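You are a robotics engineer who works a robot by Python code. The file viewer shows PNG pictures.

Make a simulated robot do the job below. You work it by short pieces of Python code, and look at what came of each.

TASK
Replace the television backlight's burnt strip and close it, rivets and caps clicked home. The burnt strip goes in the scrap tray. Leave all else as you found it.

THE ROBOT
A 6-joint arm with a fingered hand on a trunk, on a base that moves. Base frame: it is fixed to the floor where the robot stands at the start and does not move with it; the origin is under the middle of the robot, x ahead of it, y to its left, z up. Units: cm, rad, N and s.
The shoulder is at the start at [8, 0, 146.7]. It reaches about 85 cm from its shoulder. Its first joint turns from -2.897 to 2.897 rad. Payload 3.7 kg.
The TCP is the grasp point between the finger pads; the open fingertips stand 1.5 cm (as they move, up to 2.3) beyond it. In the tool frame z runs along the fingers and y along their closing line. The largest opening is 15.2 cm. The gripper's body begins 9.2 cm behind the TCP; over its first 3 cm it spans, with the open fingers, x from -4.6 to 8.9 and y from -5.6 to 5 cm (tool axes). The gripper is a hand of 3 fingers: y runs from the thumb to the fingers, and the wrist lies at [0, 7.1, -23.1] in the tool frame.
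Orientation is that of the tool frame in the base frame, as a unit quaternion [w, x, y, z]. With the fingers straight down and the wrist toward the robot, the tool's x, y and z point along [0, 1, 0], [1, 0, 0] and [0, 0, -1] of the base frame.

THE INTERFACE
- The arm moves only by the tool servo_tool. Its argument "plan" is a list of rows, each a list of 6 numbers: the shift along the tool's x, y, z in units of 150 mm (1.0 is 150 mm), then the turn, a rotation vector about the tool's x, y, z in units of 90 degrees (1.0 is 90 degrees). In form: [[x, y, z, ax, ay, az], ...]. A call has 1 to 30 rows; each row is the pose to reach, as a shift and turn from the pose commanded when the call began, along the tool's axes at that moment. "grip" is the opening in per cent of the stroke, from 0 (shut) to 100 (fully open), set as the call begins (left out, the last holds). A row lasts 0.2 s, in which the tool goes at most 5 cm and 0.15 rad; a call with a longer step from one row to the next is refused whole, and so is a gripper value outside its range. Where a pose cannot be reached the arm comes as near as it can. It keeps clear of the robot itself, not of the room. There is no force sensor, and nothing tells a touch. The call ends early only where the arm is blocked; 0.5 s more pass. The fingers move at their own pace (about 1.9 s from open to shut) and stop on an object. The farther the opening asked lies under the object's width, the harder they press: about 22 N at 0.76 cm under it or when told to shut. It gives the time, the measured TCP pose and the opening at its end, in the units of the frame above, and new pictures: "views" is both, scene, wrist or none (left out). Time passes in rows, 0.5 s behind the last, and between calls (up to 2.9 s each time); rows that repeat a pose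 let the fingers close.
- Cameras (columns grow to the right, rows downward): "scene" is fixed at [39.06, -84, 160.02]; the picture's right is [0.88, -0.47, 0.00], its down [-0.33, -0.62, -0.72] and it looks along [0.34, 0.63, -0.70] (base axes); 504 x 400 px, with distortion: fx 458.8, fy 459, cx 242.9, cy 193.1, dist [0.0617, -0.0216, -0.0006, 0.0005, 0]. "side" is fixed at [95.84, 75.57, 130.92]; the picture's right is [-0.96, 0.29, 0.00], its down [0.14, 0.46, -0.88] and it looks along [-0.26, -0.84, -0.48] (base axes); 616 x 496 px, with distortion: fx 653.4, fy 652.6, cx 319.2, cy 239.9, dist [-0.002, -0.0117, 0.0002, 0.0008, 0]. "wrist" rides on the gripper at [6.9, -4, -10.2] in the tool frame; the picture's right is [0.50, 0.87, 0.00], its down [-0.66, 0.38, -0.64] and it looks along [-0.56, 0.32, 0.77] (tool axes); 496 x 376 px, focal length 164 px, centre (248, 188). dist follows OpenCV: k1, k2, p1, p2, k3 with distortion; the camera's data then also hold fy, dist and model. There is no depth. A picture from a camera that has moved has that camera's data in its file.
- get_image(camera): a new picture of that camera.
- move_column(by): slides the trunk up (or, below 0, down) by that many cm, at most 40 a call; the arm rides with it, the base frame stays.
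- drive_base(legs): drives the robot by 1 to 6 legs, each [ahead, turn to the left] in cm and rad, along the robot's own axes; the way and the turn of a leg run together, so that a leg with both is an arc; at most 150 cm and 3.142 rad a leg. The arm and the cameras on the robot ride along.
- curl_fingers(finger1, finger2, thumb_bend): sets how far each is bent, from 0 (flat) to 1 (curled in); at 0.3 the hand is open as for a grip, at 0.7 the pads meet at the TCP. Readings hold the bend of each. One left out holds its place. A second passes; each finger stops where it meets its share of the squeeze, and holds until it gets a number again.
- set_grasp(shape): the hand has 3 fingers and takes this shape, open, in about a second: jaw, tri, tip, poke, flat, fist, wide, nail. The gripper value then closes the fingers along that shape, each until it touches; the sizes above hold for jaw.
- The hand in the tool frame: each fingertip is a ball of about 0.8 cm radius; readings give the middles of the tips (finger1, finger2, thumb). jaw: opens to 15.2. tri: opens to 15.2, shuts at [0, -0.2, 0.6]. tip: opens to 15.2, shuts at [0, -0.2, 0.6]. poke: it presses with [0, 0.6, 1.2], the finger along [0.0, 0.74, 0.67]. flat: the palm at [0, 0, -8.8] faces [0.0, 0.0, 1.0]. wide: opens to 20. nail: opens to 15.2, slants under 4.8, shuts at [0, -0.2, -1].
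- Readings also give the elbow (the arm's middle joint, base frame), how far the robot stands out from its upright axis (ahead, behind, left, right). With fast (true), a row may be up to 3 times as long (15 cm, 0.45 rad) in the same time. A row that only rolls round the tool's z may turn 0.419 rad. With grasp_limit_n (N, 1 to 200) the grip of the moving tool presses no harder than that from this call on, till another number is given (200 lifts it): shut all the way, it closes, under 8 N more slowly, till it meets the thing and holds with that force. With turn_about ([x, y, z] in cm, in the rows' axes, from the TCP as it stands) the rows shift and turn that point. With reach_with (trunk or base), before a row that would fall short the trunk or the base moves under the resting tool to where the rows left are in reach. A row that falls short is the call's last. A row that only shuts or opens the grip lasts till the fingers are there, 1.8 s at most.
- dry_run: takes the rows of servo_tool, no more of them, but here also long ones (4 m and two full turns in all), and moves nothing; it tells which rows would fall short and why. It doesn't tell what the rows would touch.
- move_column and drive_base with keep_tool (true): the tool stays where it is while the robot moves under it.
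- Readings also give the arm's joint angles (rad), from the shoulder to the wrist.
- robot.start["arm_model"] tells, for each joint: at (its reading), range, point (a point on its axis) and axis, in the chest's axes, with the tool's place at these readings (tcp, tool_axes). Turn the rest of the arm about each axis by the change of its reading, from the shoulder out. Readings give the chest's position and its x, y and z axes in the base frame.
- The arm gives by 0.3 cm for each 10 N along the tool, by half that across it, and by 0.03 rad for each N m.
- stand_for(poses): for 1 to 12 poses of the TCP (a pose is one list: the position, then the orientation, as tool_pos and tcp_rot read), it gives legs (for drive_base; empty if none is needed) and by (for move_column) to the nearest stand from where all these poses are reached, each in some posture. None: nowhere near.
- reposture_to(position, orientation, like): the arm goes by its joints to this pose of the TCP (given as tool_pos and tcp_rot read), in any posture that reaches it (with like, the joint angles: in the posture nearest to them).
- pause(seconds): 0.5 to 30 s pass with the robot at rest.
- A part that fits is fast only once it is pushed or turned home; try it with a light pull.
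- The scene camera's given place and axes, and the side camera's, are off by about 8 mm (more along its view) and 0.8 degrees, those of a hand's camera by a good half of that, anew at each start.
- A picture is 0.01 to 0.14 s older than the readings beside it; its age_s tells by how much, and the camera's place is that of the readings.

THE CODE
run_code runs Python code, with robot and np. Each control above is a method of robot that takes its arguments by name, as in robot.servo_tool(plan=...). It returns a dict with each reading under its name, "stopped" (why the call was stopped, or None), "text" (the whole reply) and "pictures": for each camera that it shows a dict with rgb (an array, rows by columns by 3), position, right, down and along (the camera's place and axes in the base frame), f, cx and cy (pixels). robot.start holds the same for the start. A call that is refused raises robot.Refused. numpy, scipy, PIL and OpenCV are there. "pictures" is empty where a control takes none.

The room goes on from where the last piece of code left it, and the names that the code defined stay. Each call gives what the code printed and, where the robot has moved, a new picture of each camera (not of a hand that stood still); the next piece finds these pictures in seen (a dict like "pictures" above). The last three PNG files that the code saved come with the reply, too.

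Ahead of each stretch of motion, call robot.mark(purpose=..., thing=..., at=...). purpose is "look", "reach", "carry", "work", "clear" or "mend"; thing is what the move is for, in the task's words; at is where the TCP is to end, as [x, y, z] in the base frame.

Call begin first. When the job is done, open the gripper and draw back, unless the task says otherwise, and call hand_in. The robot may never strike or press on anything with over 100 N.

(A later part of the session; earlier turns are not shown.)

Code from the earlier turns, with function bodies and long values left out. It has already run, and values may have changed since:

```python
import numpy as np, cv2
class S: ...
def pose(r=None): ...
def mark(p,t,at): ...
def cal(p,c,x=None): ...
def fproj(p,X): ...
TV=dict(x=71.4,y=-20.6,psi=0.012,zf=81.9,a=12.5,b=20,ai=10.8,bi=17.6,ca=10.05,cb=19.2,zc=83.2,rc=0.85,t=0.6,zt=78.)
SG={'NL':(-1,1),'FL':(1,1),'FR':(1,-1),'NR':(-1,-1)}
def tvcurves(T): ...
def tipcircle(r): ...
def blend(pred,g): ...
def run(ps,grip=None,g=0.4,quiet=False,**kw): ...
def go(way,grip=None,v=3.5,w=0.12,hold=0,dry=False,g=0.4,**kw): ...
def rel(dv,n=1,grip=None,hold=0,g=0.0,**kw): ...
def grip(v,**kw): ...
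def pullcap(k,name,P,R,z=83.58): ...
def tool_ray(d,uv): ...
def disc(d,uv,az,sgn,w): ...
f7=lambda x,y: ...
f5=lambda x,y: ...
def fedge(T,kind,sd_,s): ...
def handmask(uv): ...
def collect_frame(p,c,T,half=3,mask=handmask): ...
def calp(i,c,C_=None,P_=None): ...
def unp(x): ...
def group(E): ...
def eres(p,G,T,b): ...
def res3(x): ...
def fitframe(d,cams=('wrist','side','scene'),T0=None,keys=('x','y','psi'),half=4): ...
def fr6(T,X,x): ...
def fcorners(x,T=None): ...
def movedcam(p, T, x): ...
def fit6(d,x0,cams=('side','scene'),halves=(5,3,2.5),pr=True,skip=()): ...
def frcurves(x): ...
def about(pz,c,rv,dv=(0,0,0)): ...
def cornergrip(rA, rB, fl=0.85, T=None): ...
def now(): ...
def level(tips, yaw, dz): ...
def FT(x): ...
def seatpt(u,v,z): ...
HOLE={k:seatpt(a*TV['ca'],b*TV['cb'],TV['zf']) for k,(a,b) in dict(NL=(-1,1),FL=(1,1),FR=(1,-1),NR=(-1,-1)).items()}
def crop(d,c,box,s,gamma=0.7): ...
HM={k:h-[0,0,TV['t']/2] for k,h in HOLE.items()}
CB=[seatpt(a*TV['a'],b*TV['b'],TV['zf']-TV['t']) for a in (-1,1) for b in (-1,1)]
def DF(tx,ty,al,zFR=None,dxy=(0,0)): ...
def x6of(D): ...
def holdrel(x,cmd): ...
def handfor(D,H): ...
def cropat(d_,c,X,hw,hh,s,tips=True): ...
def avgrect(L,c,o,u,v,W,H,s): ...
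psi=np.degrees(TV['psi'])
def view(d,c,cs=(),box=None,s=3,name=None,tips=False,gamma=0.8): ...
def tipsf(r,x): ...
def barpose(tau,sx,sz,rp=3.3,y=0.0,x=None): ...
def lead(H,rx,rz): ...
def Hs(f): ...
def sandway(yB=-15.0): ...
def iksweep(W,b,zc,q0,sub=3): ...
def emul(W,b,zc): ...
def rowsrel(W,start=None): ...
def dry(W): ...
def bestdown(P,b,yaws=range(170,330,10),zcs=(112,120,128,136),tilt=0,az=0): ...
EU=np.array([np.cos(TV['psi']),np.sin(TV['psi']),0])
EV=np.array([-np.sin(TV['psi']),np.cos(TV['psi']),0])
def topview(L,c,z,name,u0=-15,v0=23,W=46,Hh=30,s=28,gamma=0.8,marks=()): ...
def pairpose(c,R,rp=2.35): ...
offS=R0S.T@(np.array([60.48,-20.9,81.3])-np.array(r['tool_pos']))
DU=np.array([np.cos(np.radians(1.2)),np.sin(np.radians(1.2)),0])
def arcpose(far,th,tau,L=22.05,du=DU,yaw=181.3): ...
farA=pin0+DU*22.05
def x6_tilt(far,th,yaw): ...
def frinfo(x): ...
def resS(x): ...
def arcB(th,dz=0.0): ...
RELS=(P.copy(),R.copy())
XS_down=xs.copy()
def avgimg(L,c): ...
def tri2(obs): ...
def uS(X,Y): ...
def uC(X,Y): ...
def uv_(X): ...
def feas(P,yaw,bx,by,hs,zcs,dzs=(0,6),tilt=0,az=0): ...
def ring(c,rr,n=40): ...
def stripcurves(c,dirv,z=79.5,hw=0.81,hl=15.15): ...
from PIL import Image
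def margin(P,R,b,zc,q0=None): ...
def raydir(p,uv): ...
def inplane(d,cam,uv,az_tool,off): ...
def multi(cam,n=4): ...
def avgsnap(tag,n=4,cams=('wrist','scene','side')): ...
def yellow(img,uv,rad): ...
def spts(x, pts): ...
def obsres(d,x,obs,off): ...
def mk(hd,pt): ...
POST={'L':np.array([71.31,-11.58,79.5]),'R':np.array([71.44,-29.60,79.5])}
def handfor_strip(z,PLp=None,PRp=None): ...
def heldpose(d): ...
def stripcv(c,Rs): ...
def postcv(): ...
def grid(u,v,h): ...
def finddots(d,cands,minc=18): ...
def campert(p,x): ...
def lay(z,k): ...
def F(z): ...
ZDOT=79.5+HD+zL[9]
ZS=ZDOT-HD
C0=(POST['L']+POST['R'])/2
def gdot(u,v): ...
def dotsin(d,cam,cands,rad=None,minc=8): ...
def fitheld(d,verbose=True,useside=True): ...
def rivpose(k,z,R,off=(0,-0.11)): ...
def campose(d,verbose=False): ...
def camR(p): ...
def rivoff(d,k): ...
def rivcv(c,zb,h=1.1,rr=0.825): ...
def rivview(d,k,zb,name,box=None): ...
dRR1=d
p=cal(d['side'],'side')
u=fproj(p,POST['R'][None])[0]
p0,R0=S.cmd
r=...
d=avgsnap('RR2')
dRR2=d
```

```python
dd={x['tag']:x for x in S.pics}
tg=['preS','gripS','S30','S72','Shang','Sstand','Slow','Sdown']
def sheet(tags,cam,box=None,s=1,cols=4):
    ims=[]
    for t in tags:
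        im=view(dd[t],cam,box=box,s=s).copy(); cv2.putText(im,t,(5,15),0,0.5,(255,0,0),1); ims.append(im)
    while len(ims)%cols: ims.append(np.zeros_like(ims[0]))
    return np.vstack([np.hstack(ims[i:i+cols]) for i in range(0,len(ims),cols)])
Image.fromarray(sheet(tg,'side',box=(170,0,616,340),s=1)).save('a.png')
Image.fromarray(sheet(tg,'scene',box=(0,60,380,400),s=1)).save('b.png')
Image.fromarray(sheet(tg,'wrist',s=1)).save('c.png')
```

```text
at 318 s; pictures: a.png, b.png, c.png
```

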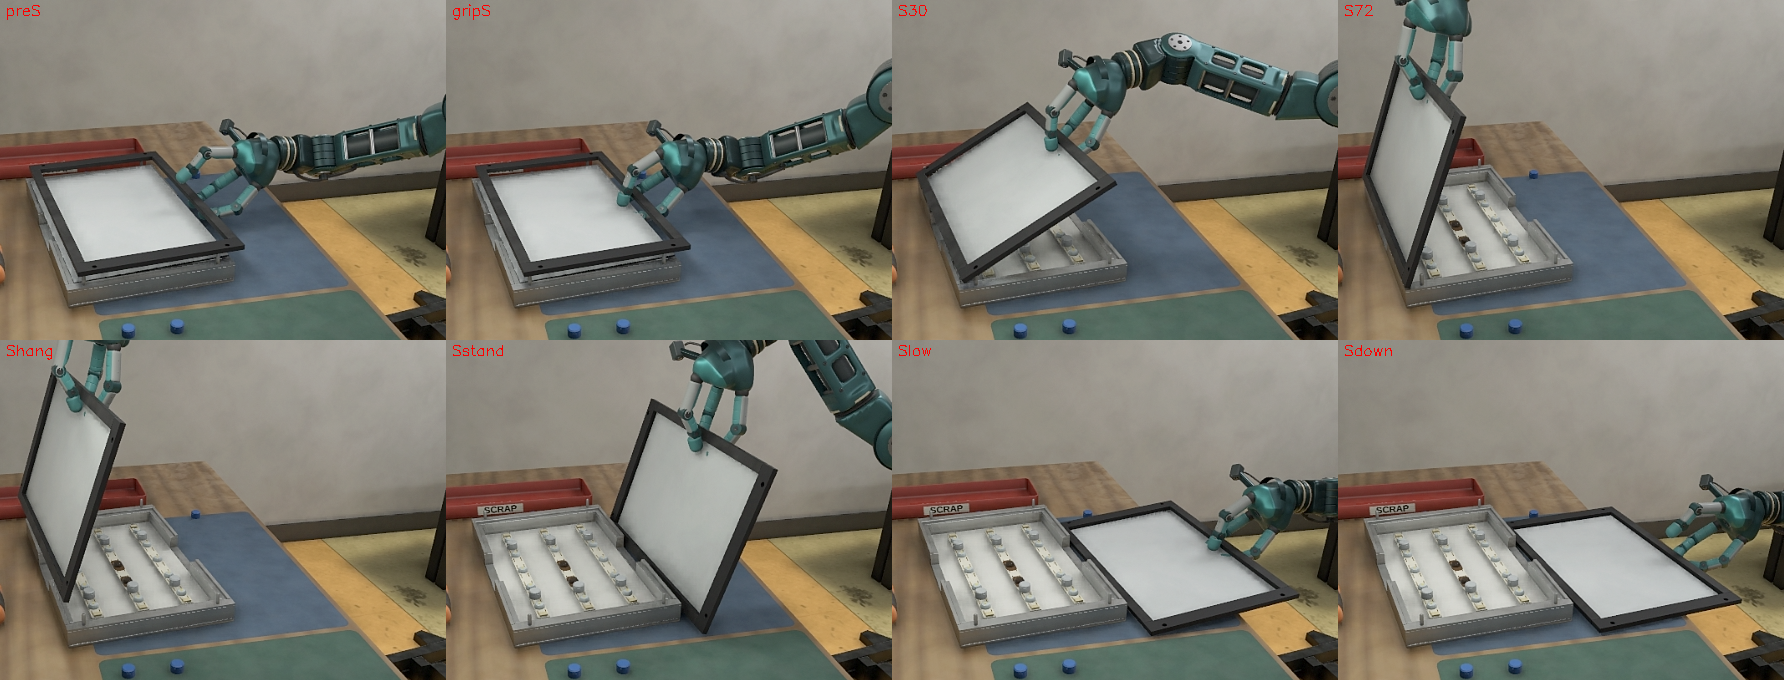

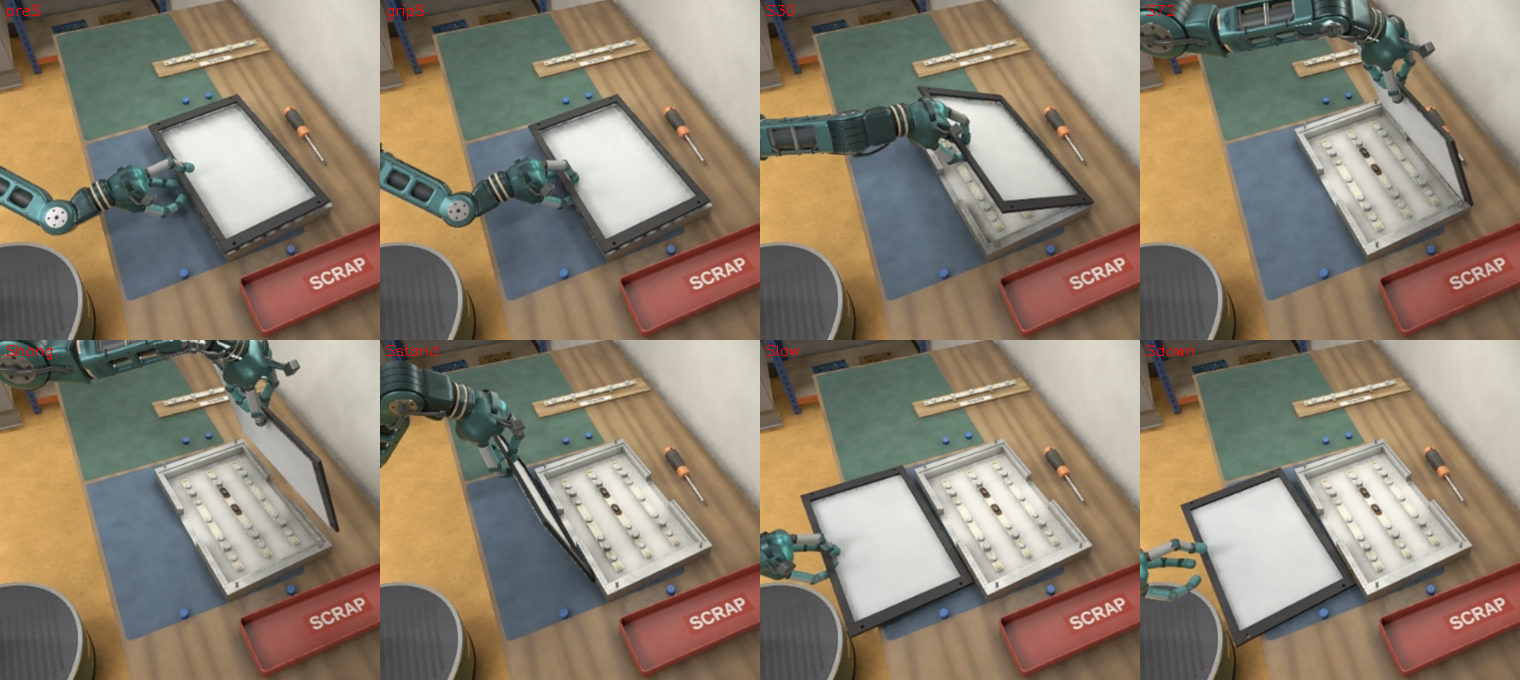

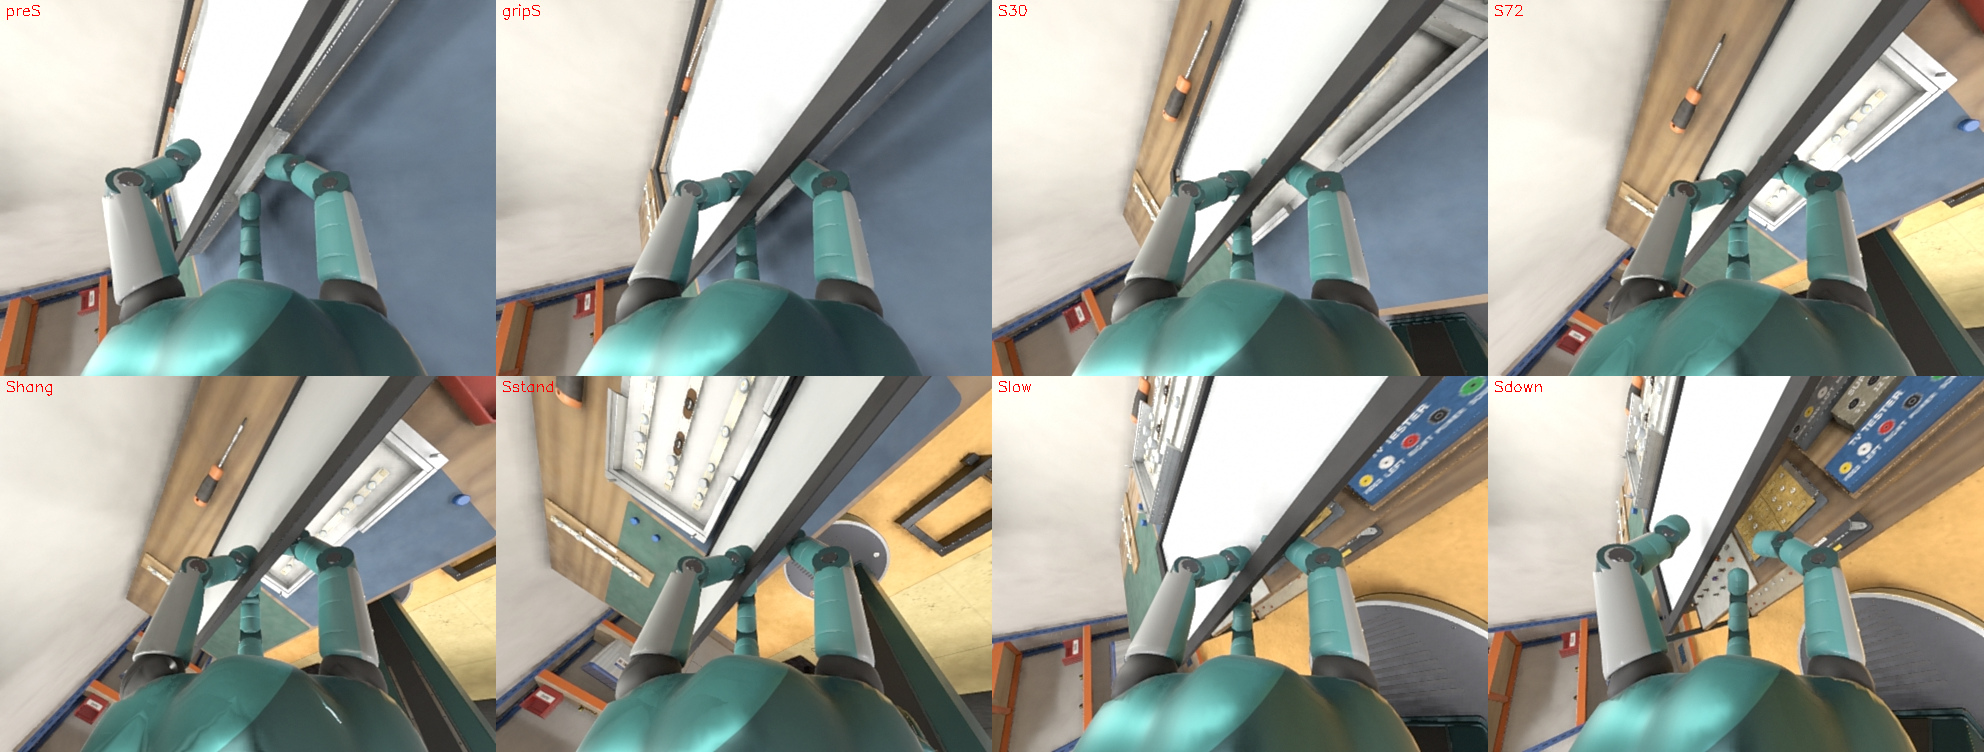

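```python
print(TV); print(HOLE)
print('C0 in FT uses',C0)
d=avgsnap('F0',n=6,cams=('scene','side'))
dF0=d
view(d,'side',box=(335,160,585,300),s=5,name='a.png',gamma=0.6)
view(dd['Shang'],'scene',box=(215,80,355,265),s=6,name='b.png',gamma=0.6)
view(d,'scene',box=(30,175,230,375),s=5,name='c.png',gamma=0.6)
```

```text
{'x': 71.41, 'y': np.float64(-20.54365180787425), 'psi': np.float64(0.006840475232735741), 'zf': np.float64(81.9932627936887), 'a': np.float64(12.448532634081682), 'b': np.float64(19.929251818663957), 'ai': np.float64(10.88742259576047), 'bi': np.float64(17.45756141044312), 'ca': np.float64(9.972193087692595), 'cb': np.float64(19.158370123825854), 'zc': np.float64(83.22868285129228), 'rc': 0.85, 't': np.float64(0.7398311440707663), 'zt': 78.18, 'zd': np.float64(81.25194529862378), 'm1': 0, 'm2': 0}
{'NL': array([61.307, -1.454, 81.993]), 'FL': array([81.251, -1.318, 81.993]), 'FR': array([ 81.513, -39.633,  81.993]), 'NR': array([ 61.569, -39.77 ,  81.993])}
C0 in FT uses [ 71.375 -20.57   79.5  ]
at 318 s; pictures: a.png, b.png, c.png
```

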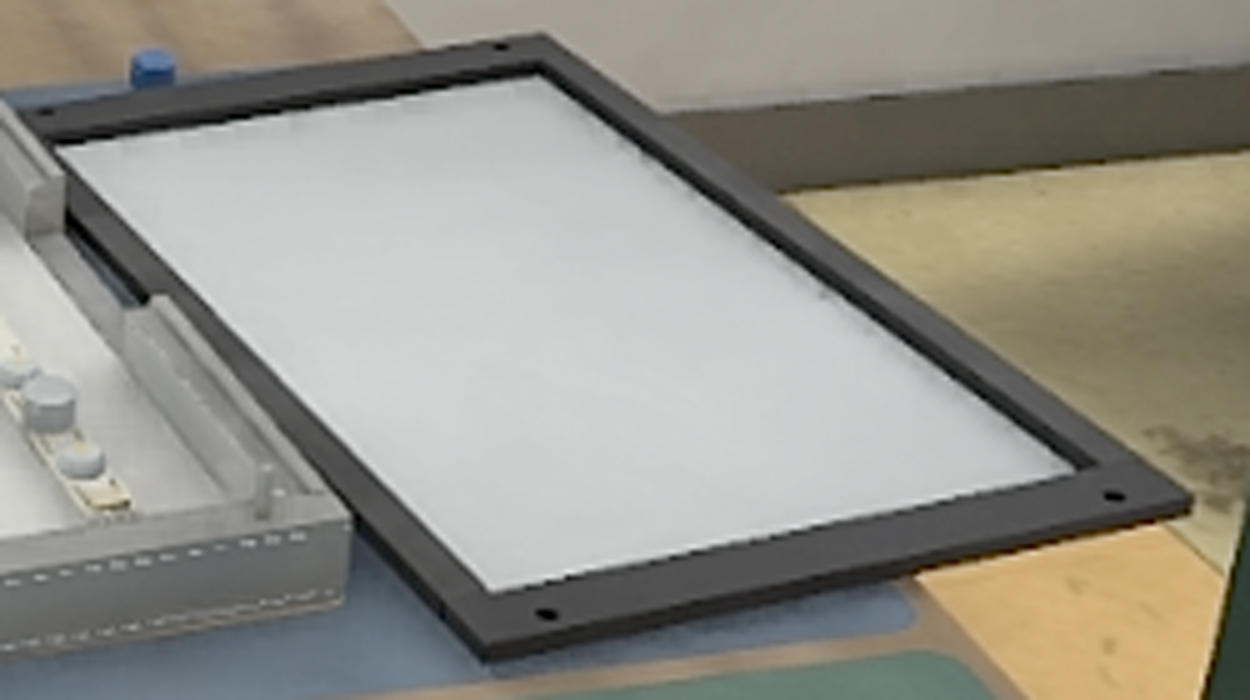

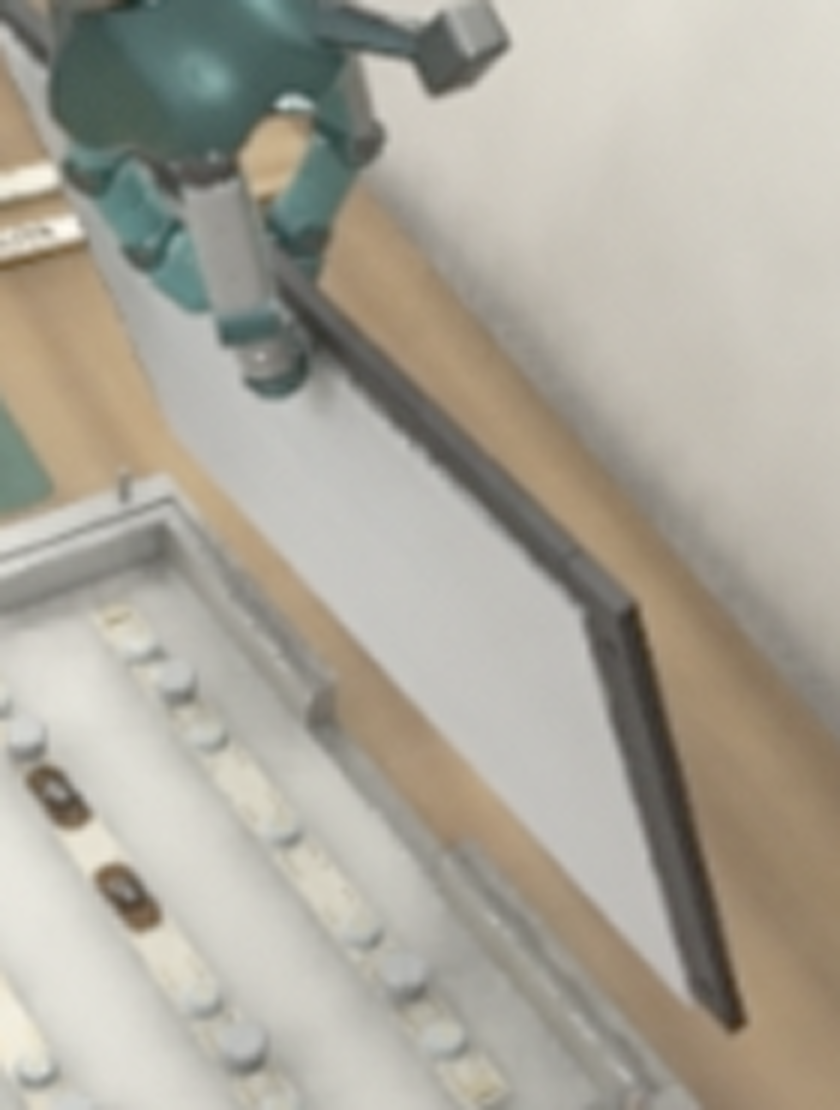

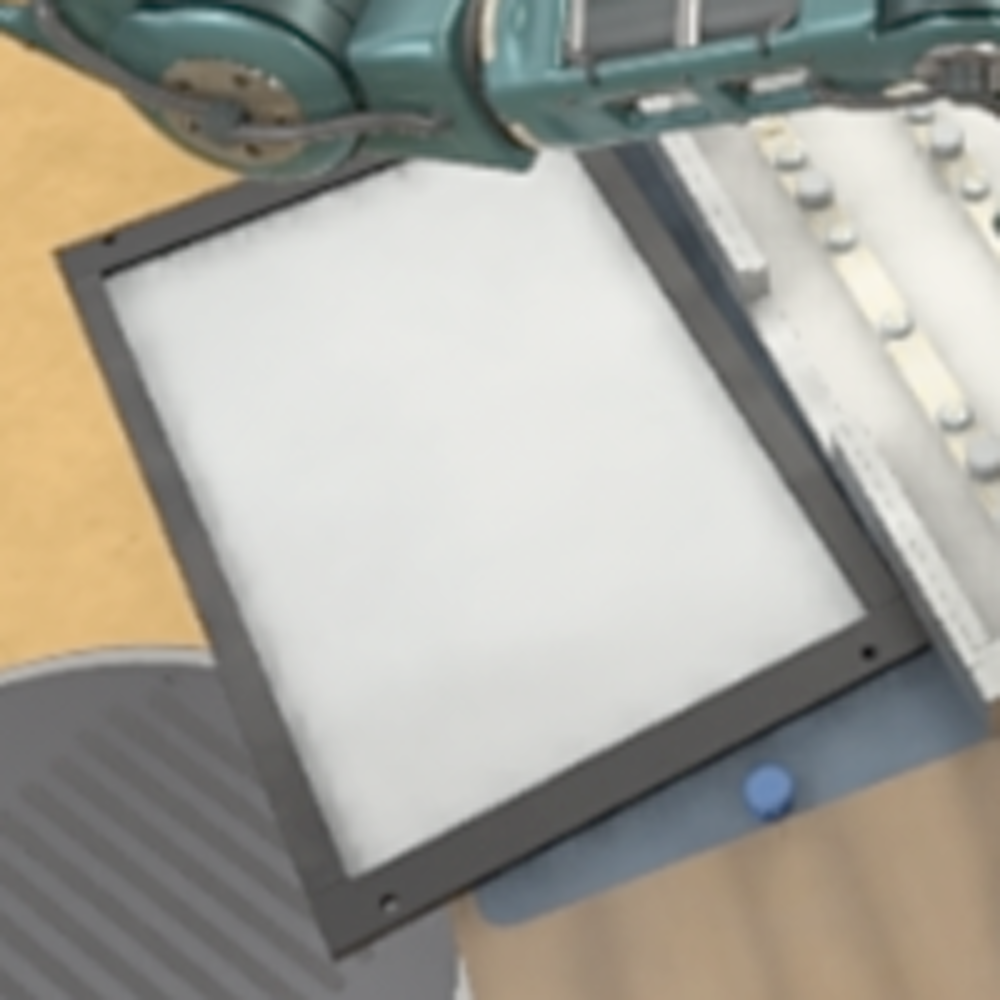

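```python
CG=(POST['L']+POST['R'])/2
def gdot(u,v): return np.r_[(CG+u*EU+v*EV)[:2],ZDOT]
print(HM,CB,DU,psi,SG)
```

```text
{'NL': array([61.307, -1.454, 81.623]), 'FL': array([81.251, -1.318, 81.623]), 'FR': array([ 81.513, -39.633,  81.623]), 'NR': array([ 61.569, -39.77 ,  81.623])} [array([ 59.098, -40.558,  81.253]), array([58.825, -0.7  , 81.253]), array([ 83.995, -40.387,  81.253]), array([83.722, -0.53 , 81.253])] [1.    0.021 0.   ] 0.39193036069952747 {'NL': (-1, 1), 'FL': (1, 1), 'FR': (1, -1), 'NR': (-1, -1)}
at 318 s; pictures: none, as the robot has not moved
```

```python
C0=np.array([TV['x'],TV['y'],TV['zf']])
xF0=fit6(dF0,XS_down,halves=(3,2.5)); frinfo(xF0)
xs={}
for t,far,th in (('Shang',(83.7,-20.5,85.2),72),('S72',(83.7,-20.5,81.25),72),('S30',(83.3,-20.5,81.8),30),('Slow',(57.5,-15.5,78.4),2),('Sstand',(57.7,-15.3,78.7),72)):
    try:
        xs[t]=fit6(dd[t],x6_tilt(far,th,1.3),halves=(6,4,3,2.5)); frinfo(xs[t])
    except Exception as e: print(t,e)
def difcv(xf,du=0,dv=0,dpsi=0):
    cs=[]
    for z in (81.0,81.25):
        pts=[(11.68,18.25),(11.68,-18.25),(-11.68,-18.25),(-11.68,18.25),(11.68,18.25)]
        c_,s_=np.cos(np.radians(dpsi)),np.sin(np.radians(dpsi))
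        pts=[seatpt(c_*a-s_*b+du,s_*a+c_*b+dv,z) for a,b in pts]
        cs+=[fr6(TV,np.linspace(pts[i],pts[i+1],20),xf) for i in range(4)]
    return cs
view(dd['Shang'],'scene',cs=frcurves(xs['Shang'])[:4]+difcv(xs['Shang'],0.8,0)[:4],box=(215,80,355,265),s=6,name='b.png',gamma=0.6)
```

```text
('side', 'scene') shift [-26.207   3.788  -2.833] rot deg [0.018 0.057 2.916] 786 54.1 {'NL': array([-27.165,   3.249,  -2.816]), 'FL': array([-27.198,   4.263,  -2.836]), 'FR': array([-25.249,   4.326,  -2.849]), 'NR': array([-25.217,   3.312,  -2.829])}
bottom corners {'NL': [31.62, 2.42, 78.44], 'FL': [56.48, 3.86, 78.41], 'FR': [58.78, -35.93, 78.4], 'NR': [33.92, -37.37, 78.42]} theta 0.1
('side', 'scene') shift [ 8.647 -2.277 14.697] rot deg [-0.971 70.214  1.897] 680 122.0 {'NL': array([14.674, -2.452, 24.296]), 'FL': array([ 1.469, -2.128,  5.53 ]), 'FR': array([ 2.619, -2.101,  5.098]), 'NR': array([15.825, -2.425, 23.864])}
bottom corners {'NL': [74.42, -3.22, 108.38], 'FL': [82.83, -2.64, 84.95], 'FR': [84.3, -42.47, 84.5], 'NR': [75.89, -43.05, 107.93]} theta 70.2
('side', 'scene') shift [ 8.182 -2.327 10.16 ] rot deg [-1.256 70.556  0.108] 708 119.9 {'NL': array([14.667, -2.226, 19.386]), 'FL': array([ 1.361, -2.434,  0.579]), 'FR': array([ 1.696, -2.428,  0.935]), 'NR': array([15.002, -2.22 , 19.742])}
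bottom corners {'NL': [74.44, -2.91, 103.46], 'FL': [82.72, -3.0, 79.98], 'FR': [83.34, -42.85, 80.35], 'NR': [75.06, -42.77, 103.83]} theta 70.6
('side', 'scene') shift [ 1.426 -0.326  6.386] rot deg [ 0.281 27.838  1.191] 887 38.7 {'NL': array([ 2.239, -0.543, 11.287]), 'FL': array([-0.076, -0.122,  1.977]), 'FR': array([ 0.614, -0.108,  1.484]), 'NR': array([ 2.929, -0.529, 10.794])}
bottom corners {'NL': [60.99, -1.3, 93.79], 'FL': [83.0, -0.6, 82.17], 'FR': [83.99, -40.44, 81.65], 'NR': [61.98, -41.14, 93.28]} theta 27.8
('side', 'scene') shift [-26.009   4.678  -1.951] rot deg [-0.041  4.161  1.325] 765 27.3 {'NL': array([-26.421,   4.44 ,  -1.215]), 'FL': array([-26.482,   4.9  ,  -2.662]), 'FR': array([-25.597,   4.916,  -2.686]), 'NR': array([-25.536,   4.456,  -1.239])}
bottom corners {'NL': [32.34, 3.68, 80.22], 'FL': [57.16, 4.43, 78.41], 'FR': [58.35, -35.41, 78.39], 'NR': [33.53, -36.16, 80.19]} theta 4.2
('side', 'scene') shift [-17.03    5.108   8.854] rot deg [-1.158 71.459  1.098] 753 109.9 {'NL': array([-10.628,   5.066,  18.34 ]), 'FL': array([-24.236,   5.136,  -0.571]), 'FR': array([-23.433,   5.15 ,  -0.632]), 'NR': array([-9.825,  5.08 , 18.278])}
bottom corners {'NL': [49.17, 4.34, 102.45], 'FL': [57.08, 4.6, 78.84], 'FR': [58.18, -35.25, 78.78], 'NR': [50.27, -35.51, 102.38]} theta 71.5
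at 318 s; pictures: b.png
```

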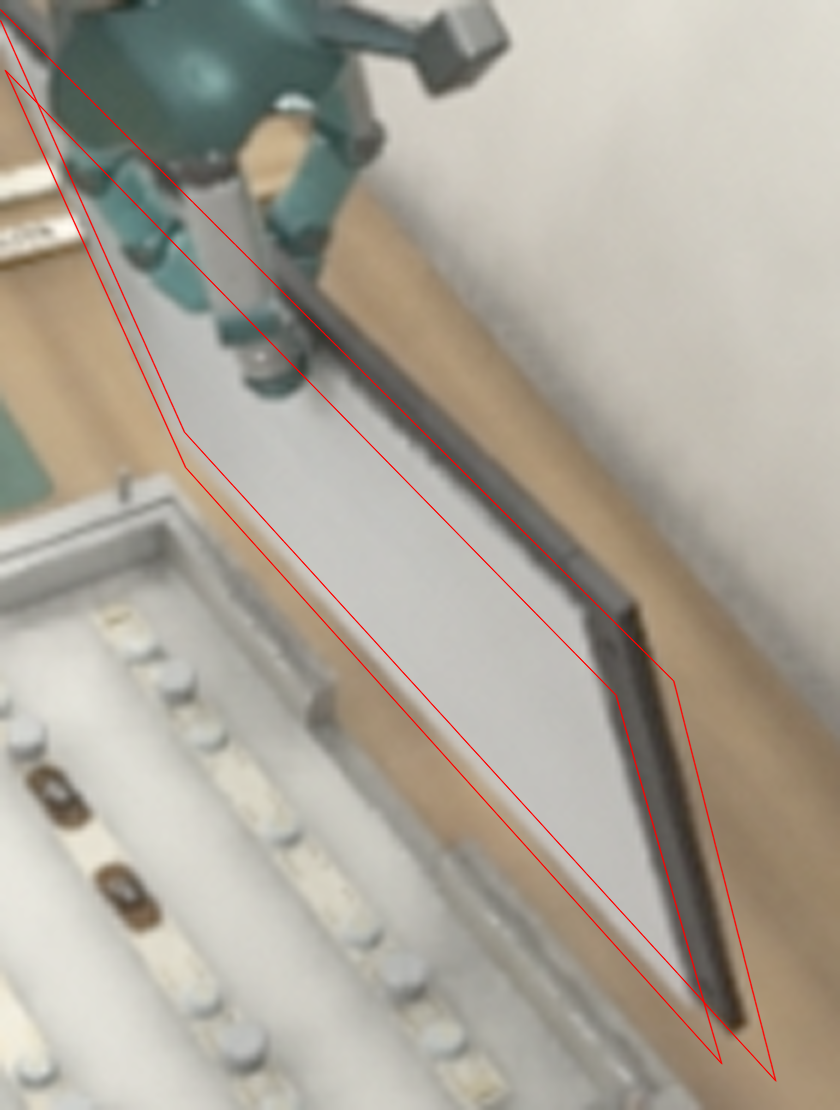

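```python
d=avgsnap('F1',n=10,cams=('side','scene'))
def uvline(a,b,n=12): return np.linspace(seatpt(*a),seatpt(*b),n)
cs=[uvline((-12.45,-4.86,z),(-11.0,-4.86,z)) for z in (81.25,80.25,79.25,78.25)]+[uvline((uu,-4.86,78.25),(uu,-4.86,81.25)) for uu in (-12.45,-11.88,-11.0)]
a=view(d,'side',box=(328,180,378,240),s=11,gamma=0.9); b_=view(d,'side',cs=cs,box=(328,180,378,240),s=11,gamma=0.9)
Image.fromarray(np.hstack([a,b_])).save('a.png')
cs=[uvline((12.45,4.96,z),(11.0,4.96,z)) for z in (81.25,80.25,79.25,78.25)]+[uvline((uu,4.96,78.25),(uu,4.96,81.25)) for uu in (12.45,11.88,11.0)]
dR=dRR2
cs=[uvline((12.45,-4.86,z),(11.0,-4.86,z)) for z in (81.25,81.0)]+[uvline((uu,-4.86,81.25 if uu>11.5 else 81.0),(uu,-17,81.25 if uu>11.5 else 81.0)) for uu in (12.45,11.88,11.0)]
a=view(dRR1,'wrist',box=(50,0,150,290),s=4,gamma=1.3); b_=view(dRR1,'wrist',cs=cs+[uvline((uu,-4.86,z),(uu,4.96,z)) for uu,z in ((12.45,79.0),(11.0,79.0))],box=(50,0,150,290),s=4,gamma=1.3)
Image.fromarray(np.hstack([a,b_])).save('b.png')
dq=dd['Sdown']
cs=[uvline((-12.45,-4.86,z),(-12.45,4.96,z)) for z in (81.25,80.25,79.25,78.25)]
dq=dd['S30']
view(dq,'wrist',cs=cs,box=(250,0,496,260),s=4,name='c.png',gamma=1.0)
```

```text
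at 318 s; pictures: a.png, b.png, c.png
```

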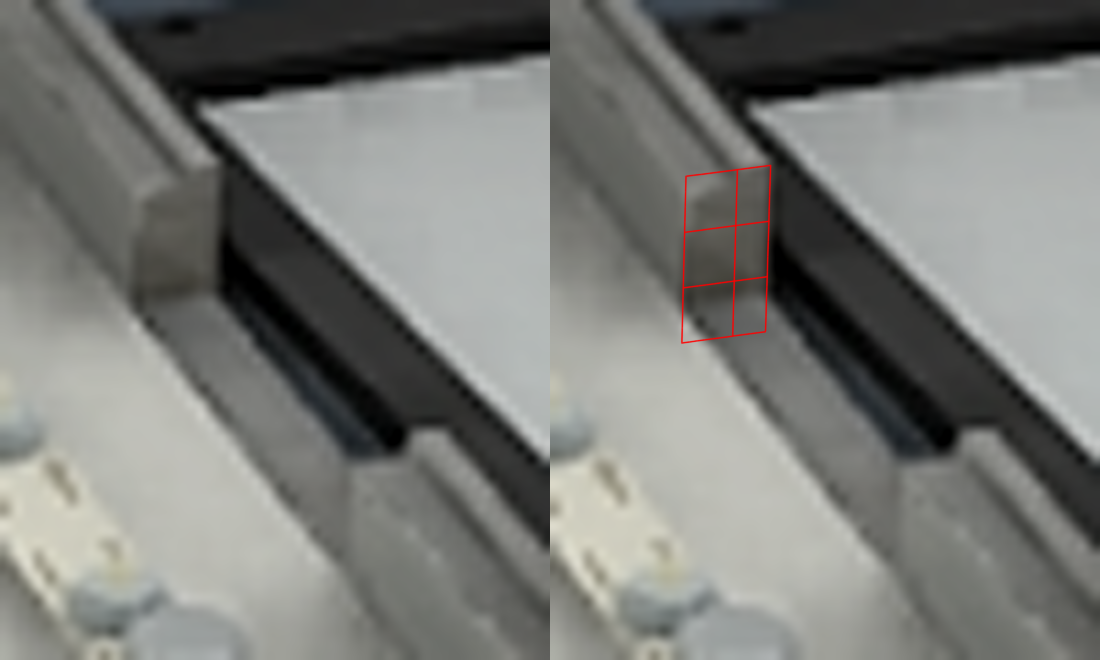

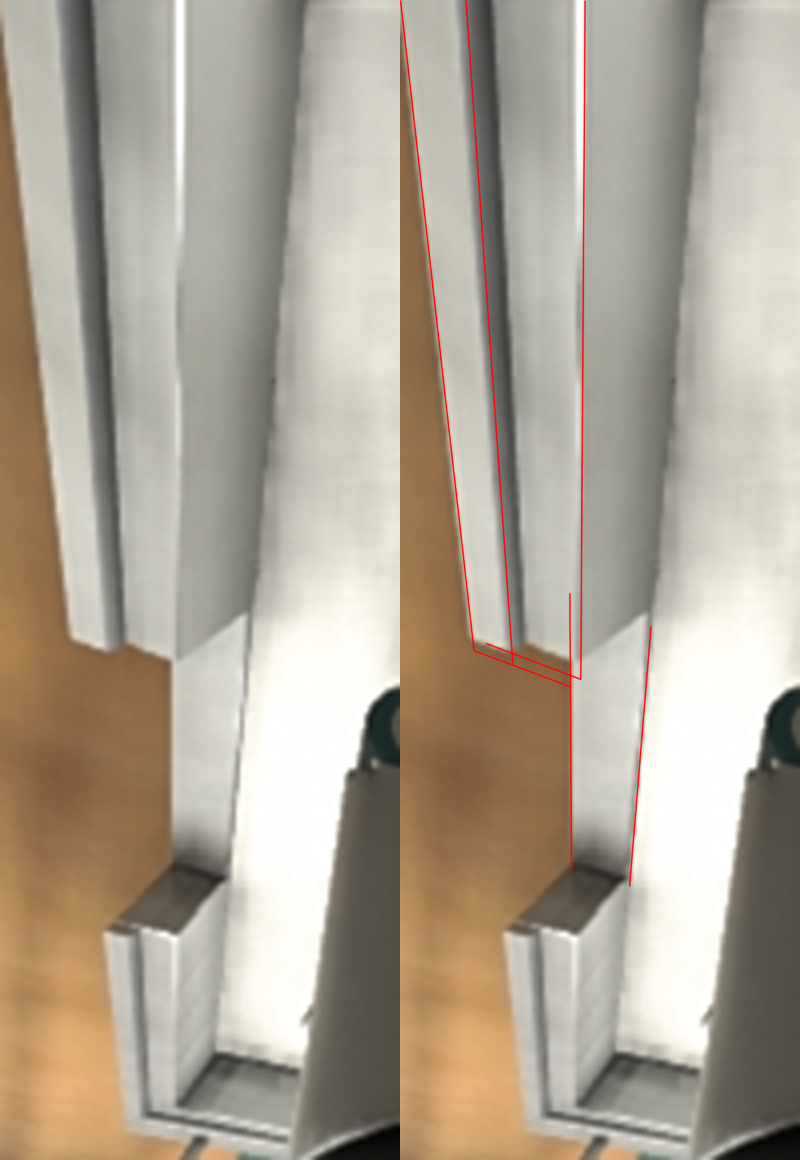

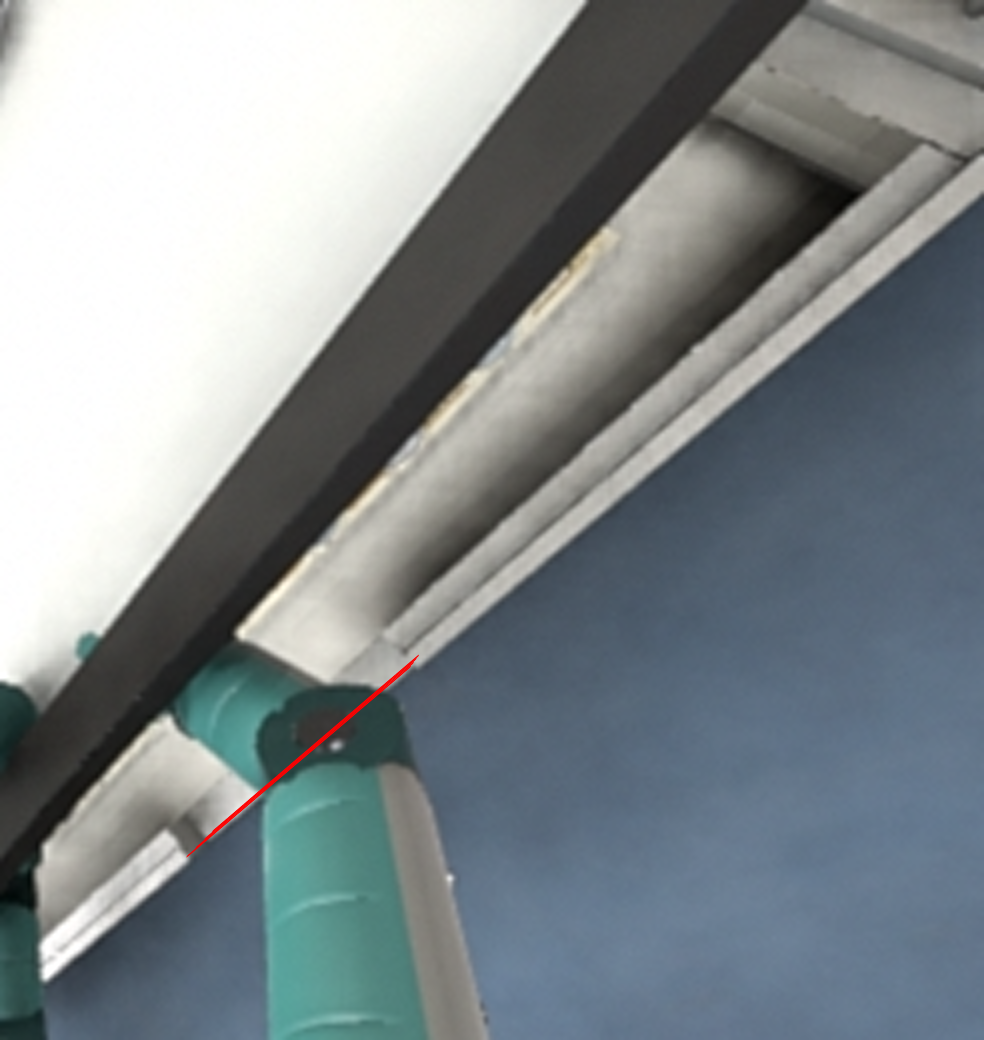

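```python
for t,far,th in (('S72',(83.5,-20.6,81.25),72),('Shang',(83.9,-20.5,85.2),72),('Sstand',(57.7,-15.3,78.7),72)):
    xs[t]=fit6(dd[t],x6_tilt(far,th,1.3),cams=('side','wrist'),halves=(4,3,2.5)); frinfo(xs[t]); print(dd[t]['r']['tool_pos'])
t='S72'
def frall(x):
    cs=frcurves(x); 
    for c in tvcurves(TV)[:4]: cs.append(fr6(TV,c-[0,0,TV['t']],x))
    return cs
view(dd[t],'scene',cs=frall(xs[t])[:4]+frall(xs[t])[8:],box=(215,80,355,275),s=6,name='b.png',gamma=0.6)
view(dd[t],'side',cs=frall(xs[t]),box=(180,40,310,300),s=4,name='a.png',gamma=0.6)
view(dd[t],'wrist',cs=frall(xs[t]),s=2,name='c.png',gamma=0.6)
```

```text
('side', 'wrist') shift [ 8.798  0.597 11.348] rot deg [-0.877 72.421  0.081] 503 115.5 {'NL': array([15.668,  0.67 , 20.773]), 'FL': array([1.746, 0.522, 1.759]), 'FR': array([1.928, 0.524, 1.922]), 'NR': array([15.849,  0.672, 20.936])}
bottom corners {'NL': [75.51, -0.02, 104.9], 'FL': [83.03, -0.03, 81.16], 'FR': [83.49, -39.89, 81.33], 'NR': [75.97, -39.88, 105.07]} theta 72.4
[76.28, -20.59, 102.61]
('side', 'wrist') shift [ 9.341  0.508 15.457] rot deg [-1.331 72.483  0.833] 471 112.0 {'NL': array([15.95 ,  0.521, 24.911]), 'FL': array([2.005, 0.484, 5.89 ]), 'FR': array([2.733, 0.496, 6.003]), 'NR': array([16.678,  0.533, 25.024])}
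bottom corners {'NL': [75.78, -0.19, 109.04], 'FL': [83.27, -0.07, 85.3], 'FR': [84.3, -39.91, 85.41], 'NR': [76.81, -40.04, 109.16]} theta 72.5
[76.71, -20.5, 106.65]
('side', 'wrist') shift [-17.121   4.912   8.747] rot deg [-1.327 71.803  1.055] 477 43.8 {'NL': array([-10.681,   4.892,  18.202]), 'FL': array([-24.403,   4.917,  -0.746]), 'FR': array([-23.561,   4.932,  -0.709]), 'NR': array([-9.84 ,  4.907, 18.239])}
bottom corners {'NL': [49.12, 4.17, 102.32], 'FL': [56.89, 4.37, 78.66], 'FR': [58.04, -35.47, 78.7], 'NR': [50.27, -35.67, 102.35]} theta 71.8
[50.76, -15.36, 100.14]
at 318 s; pictures: b.png, a.png, c.png
```

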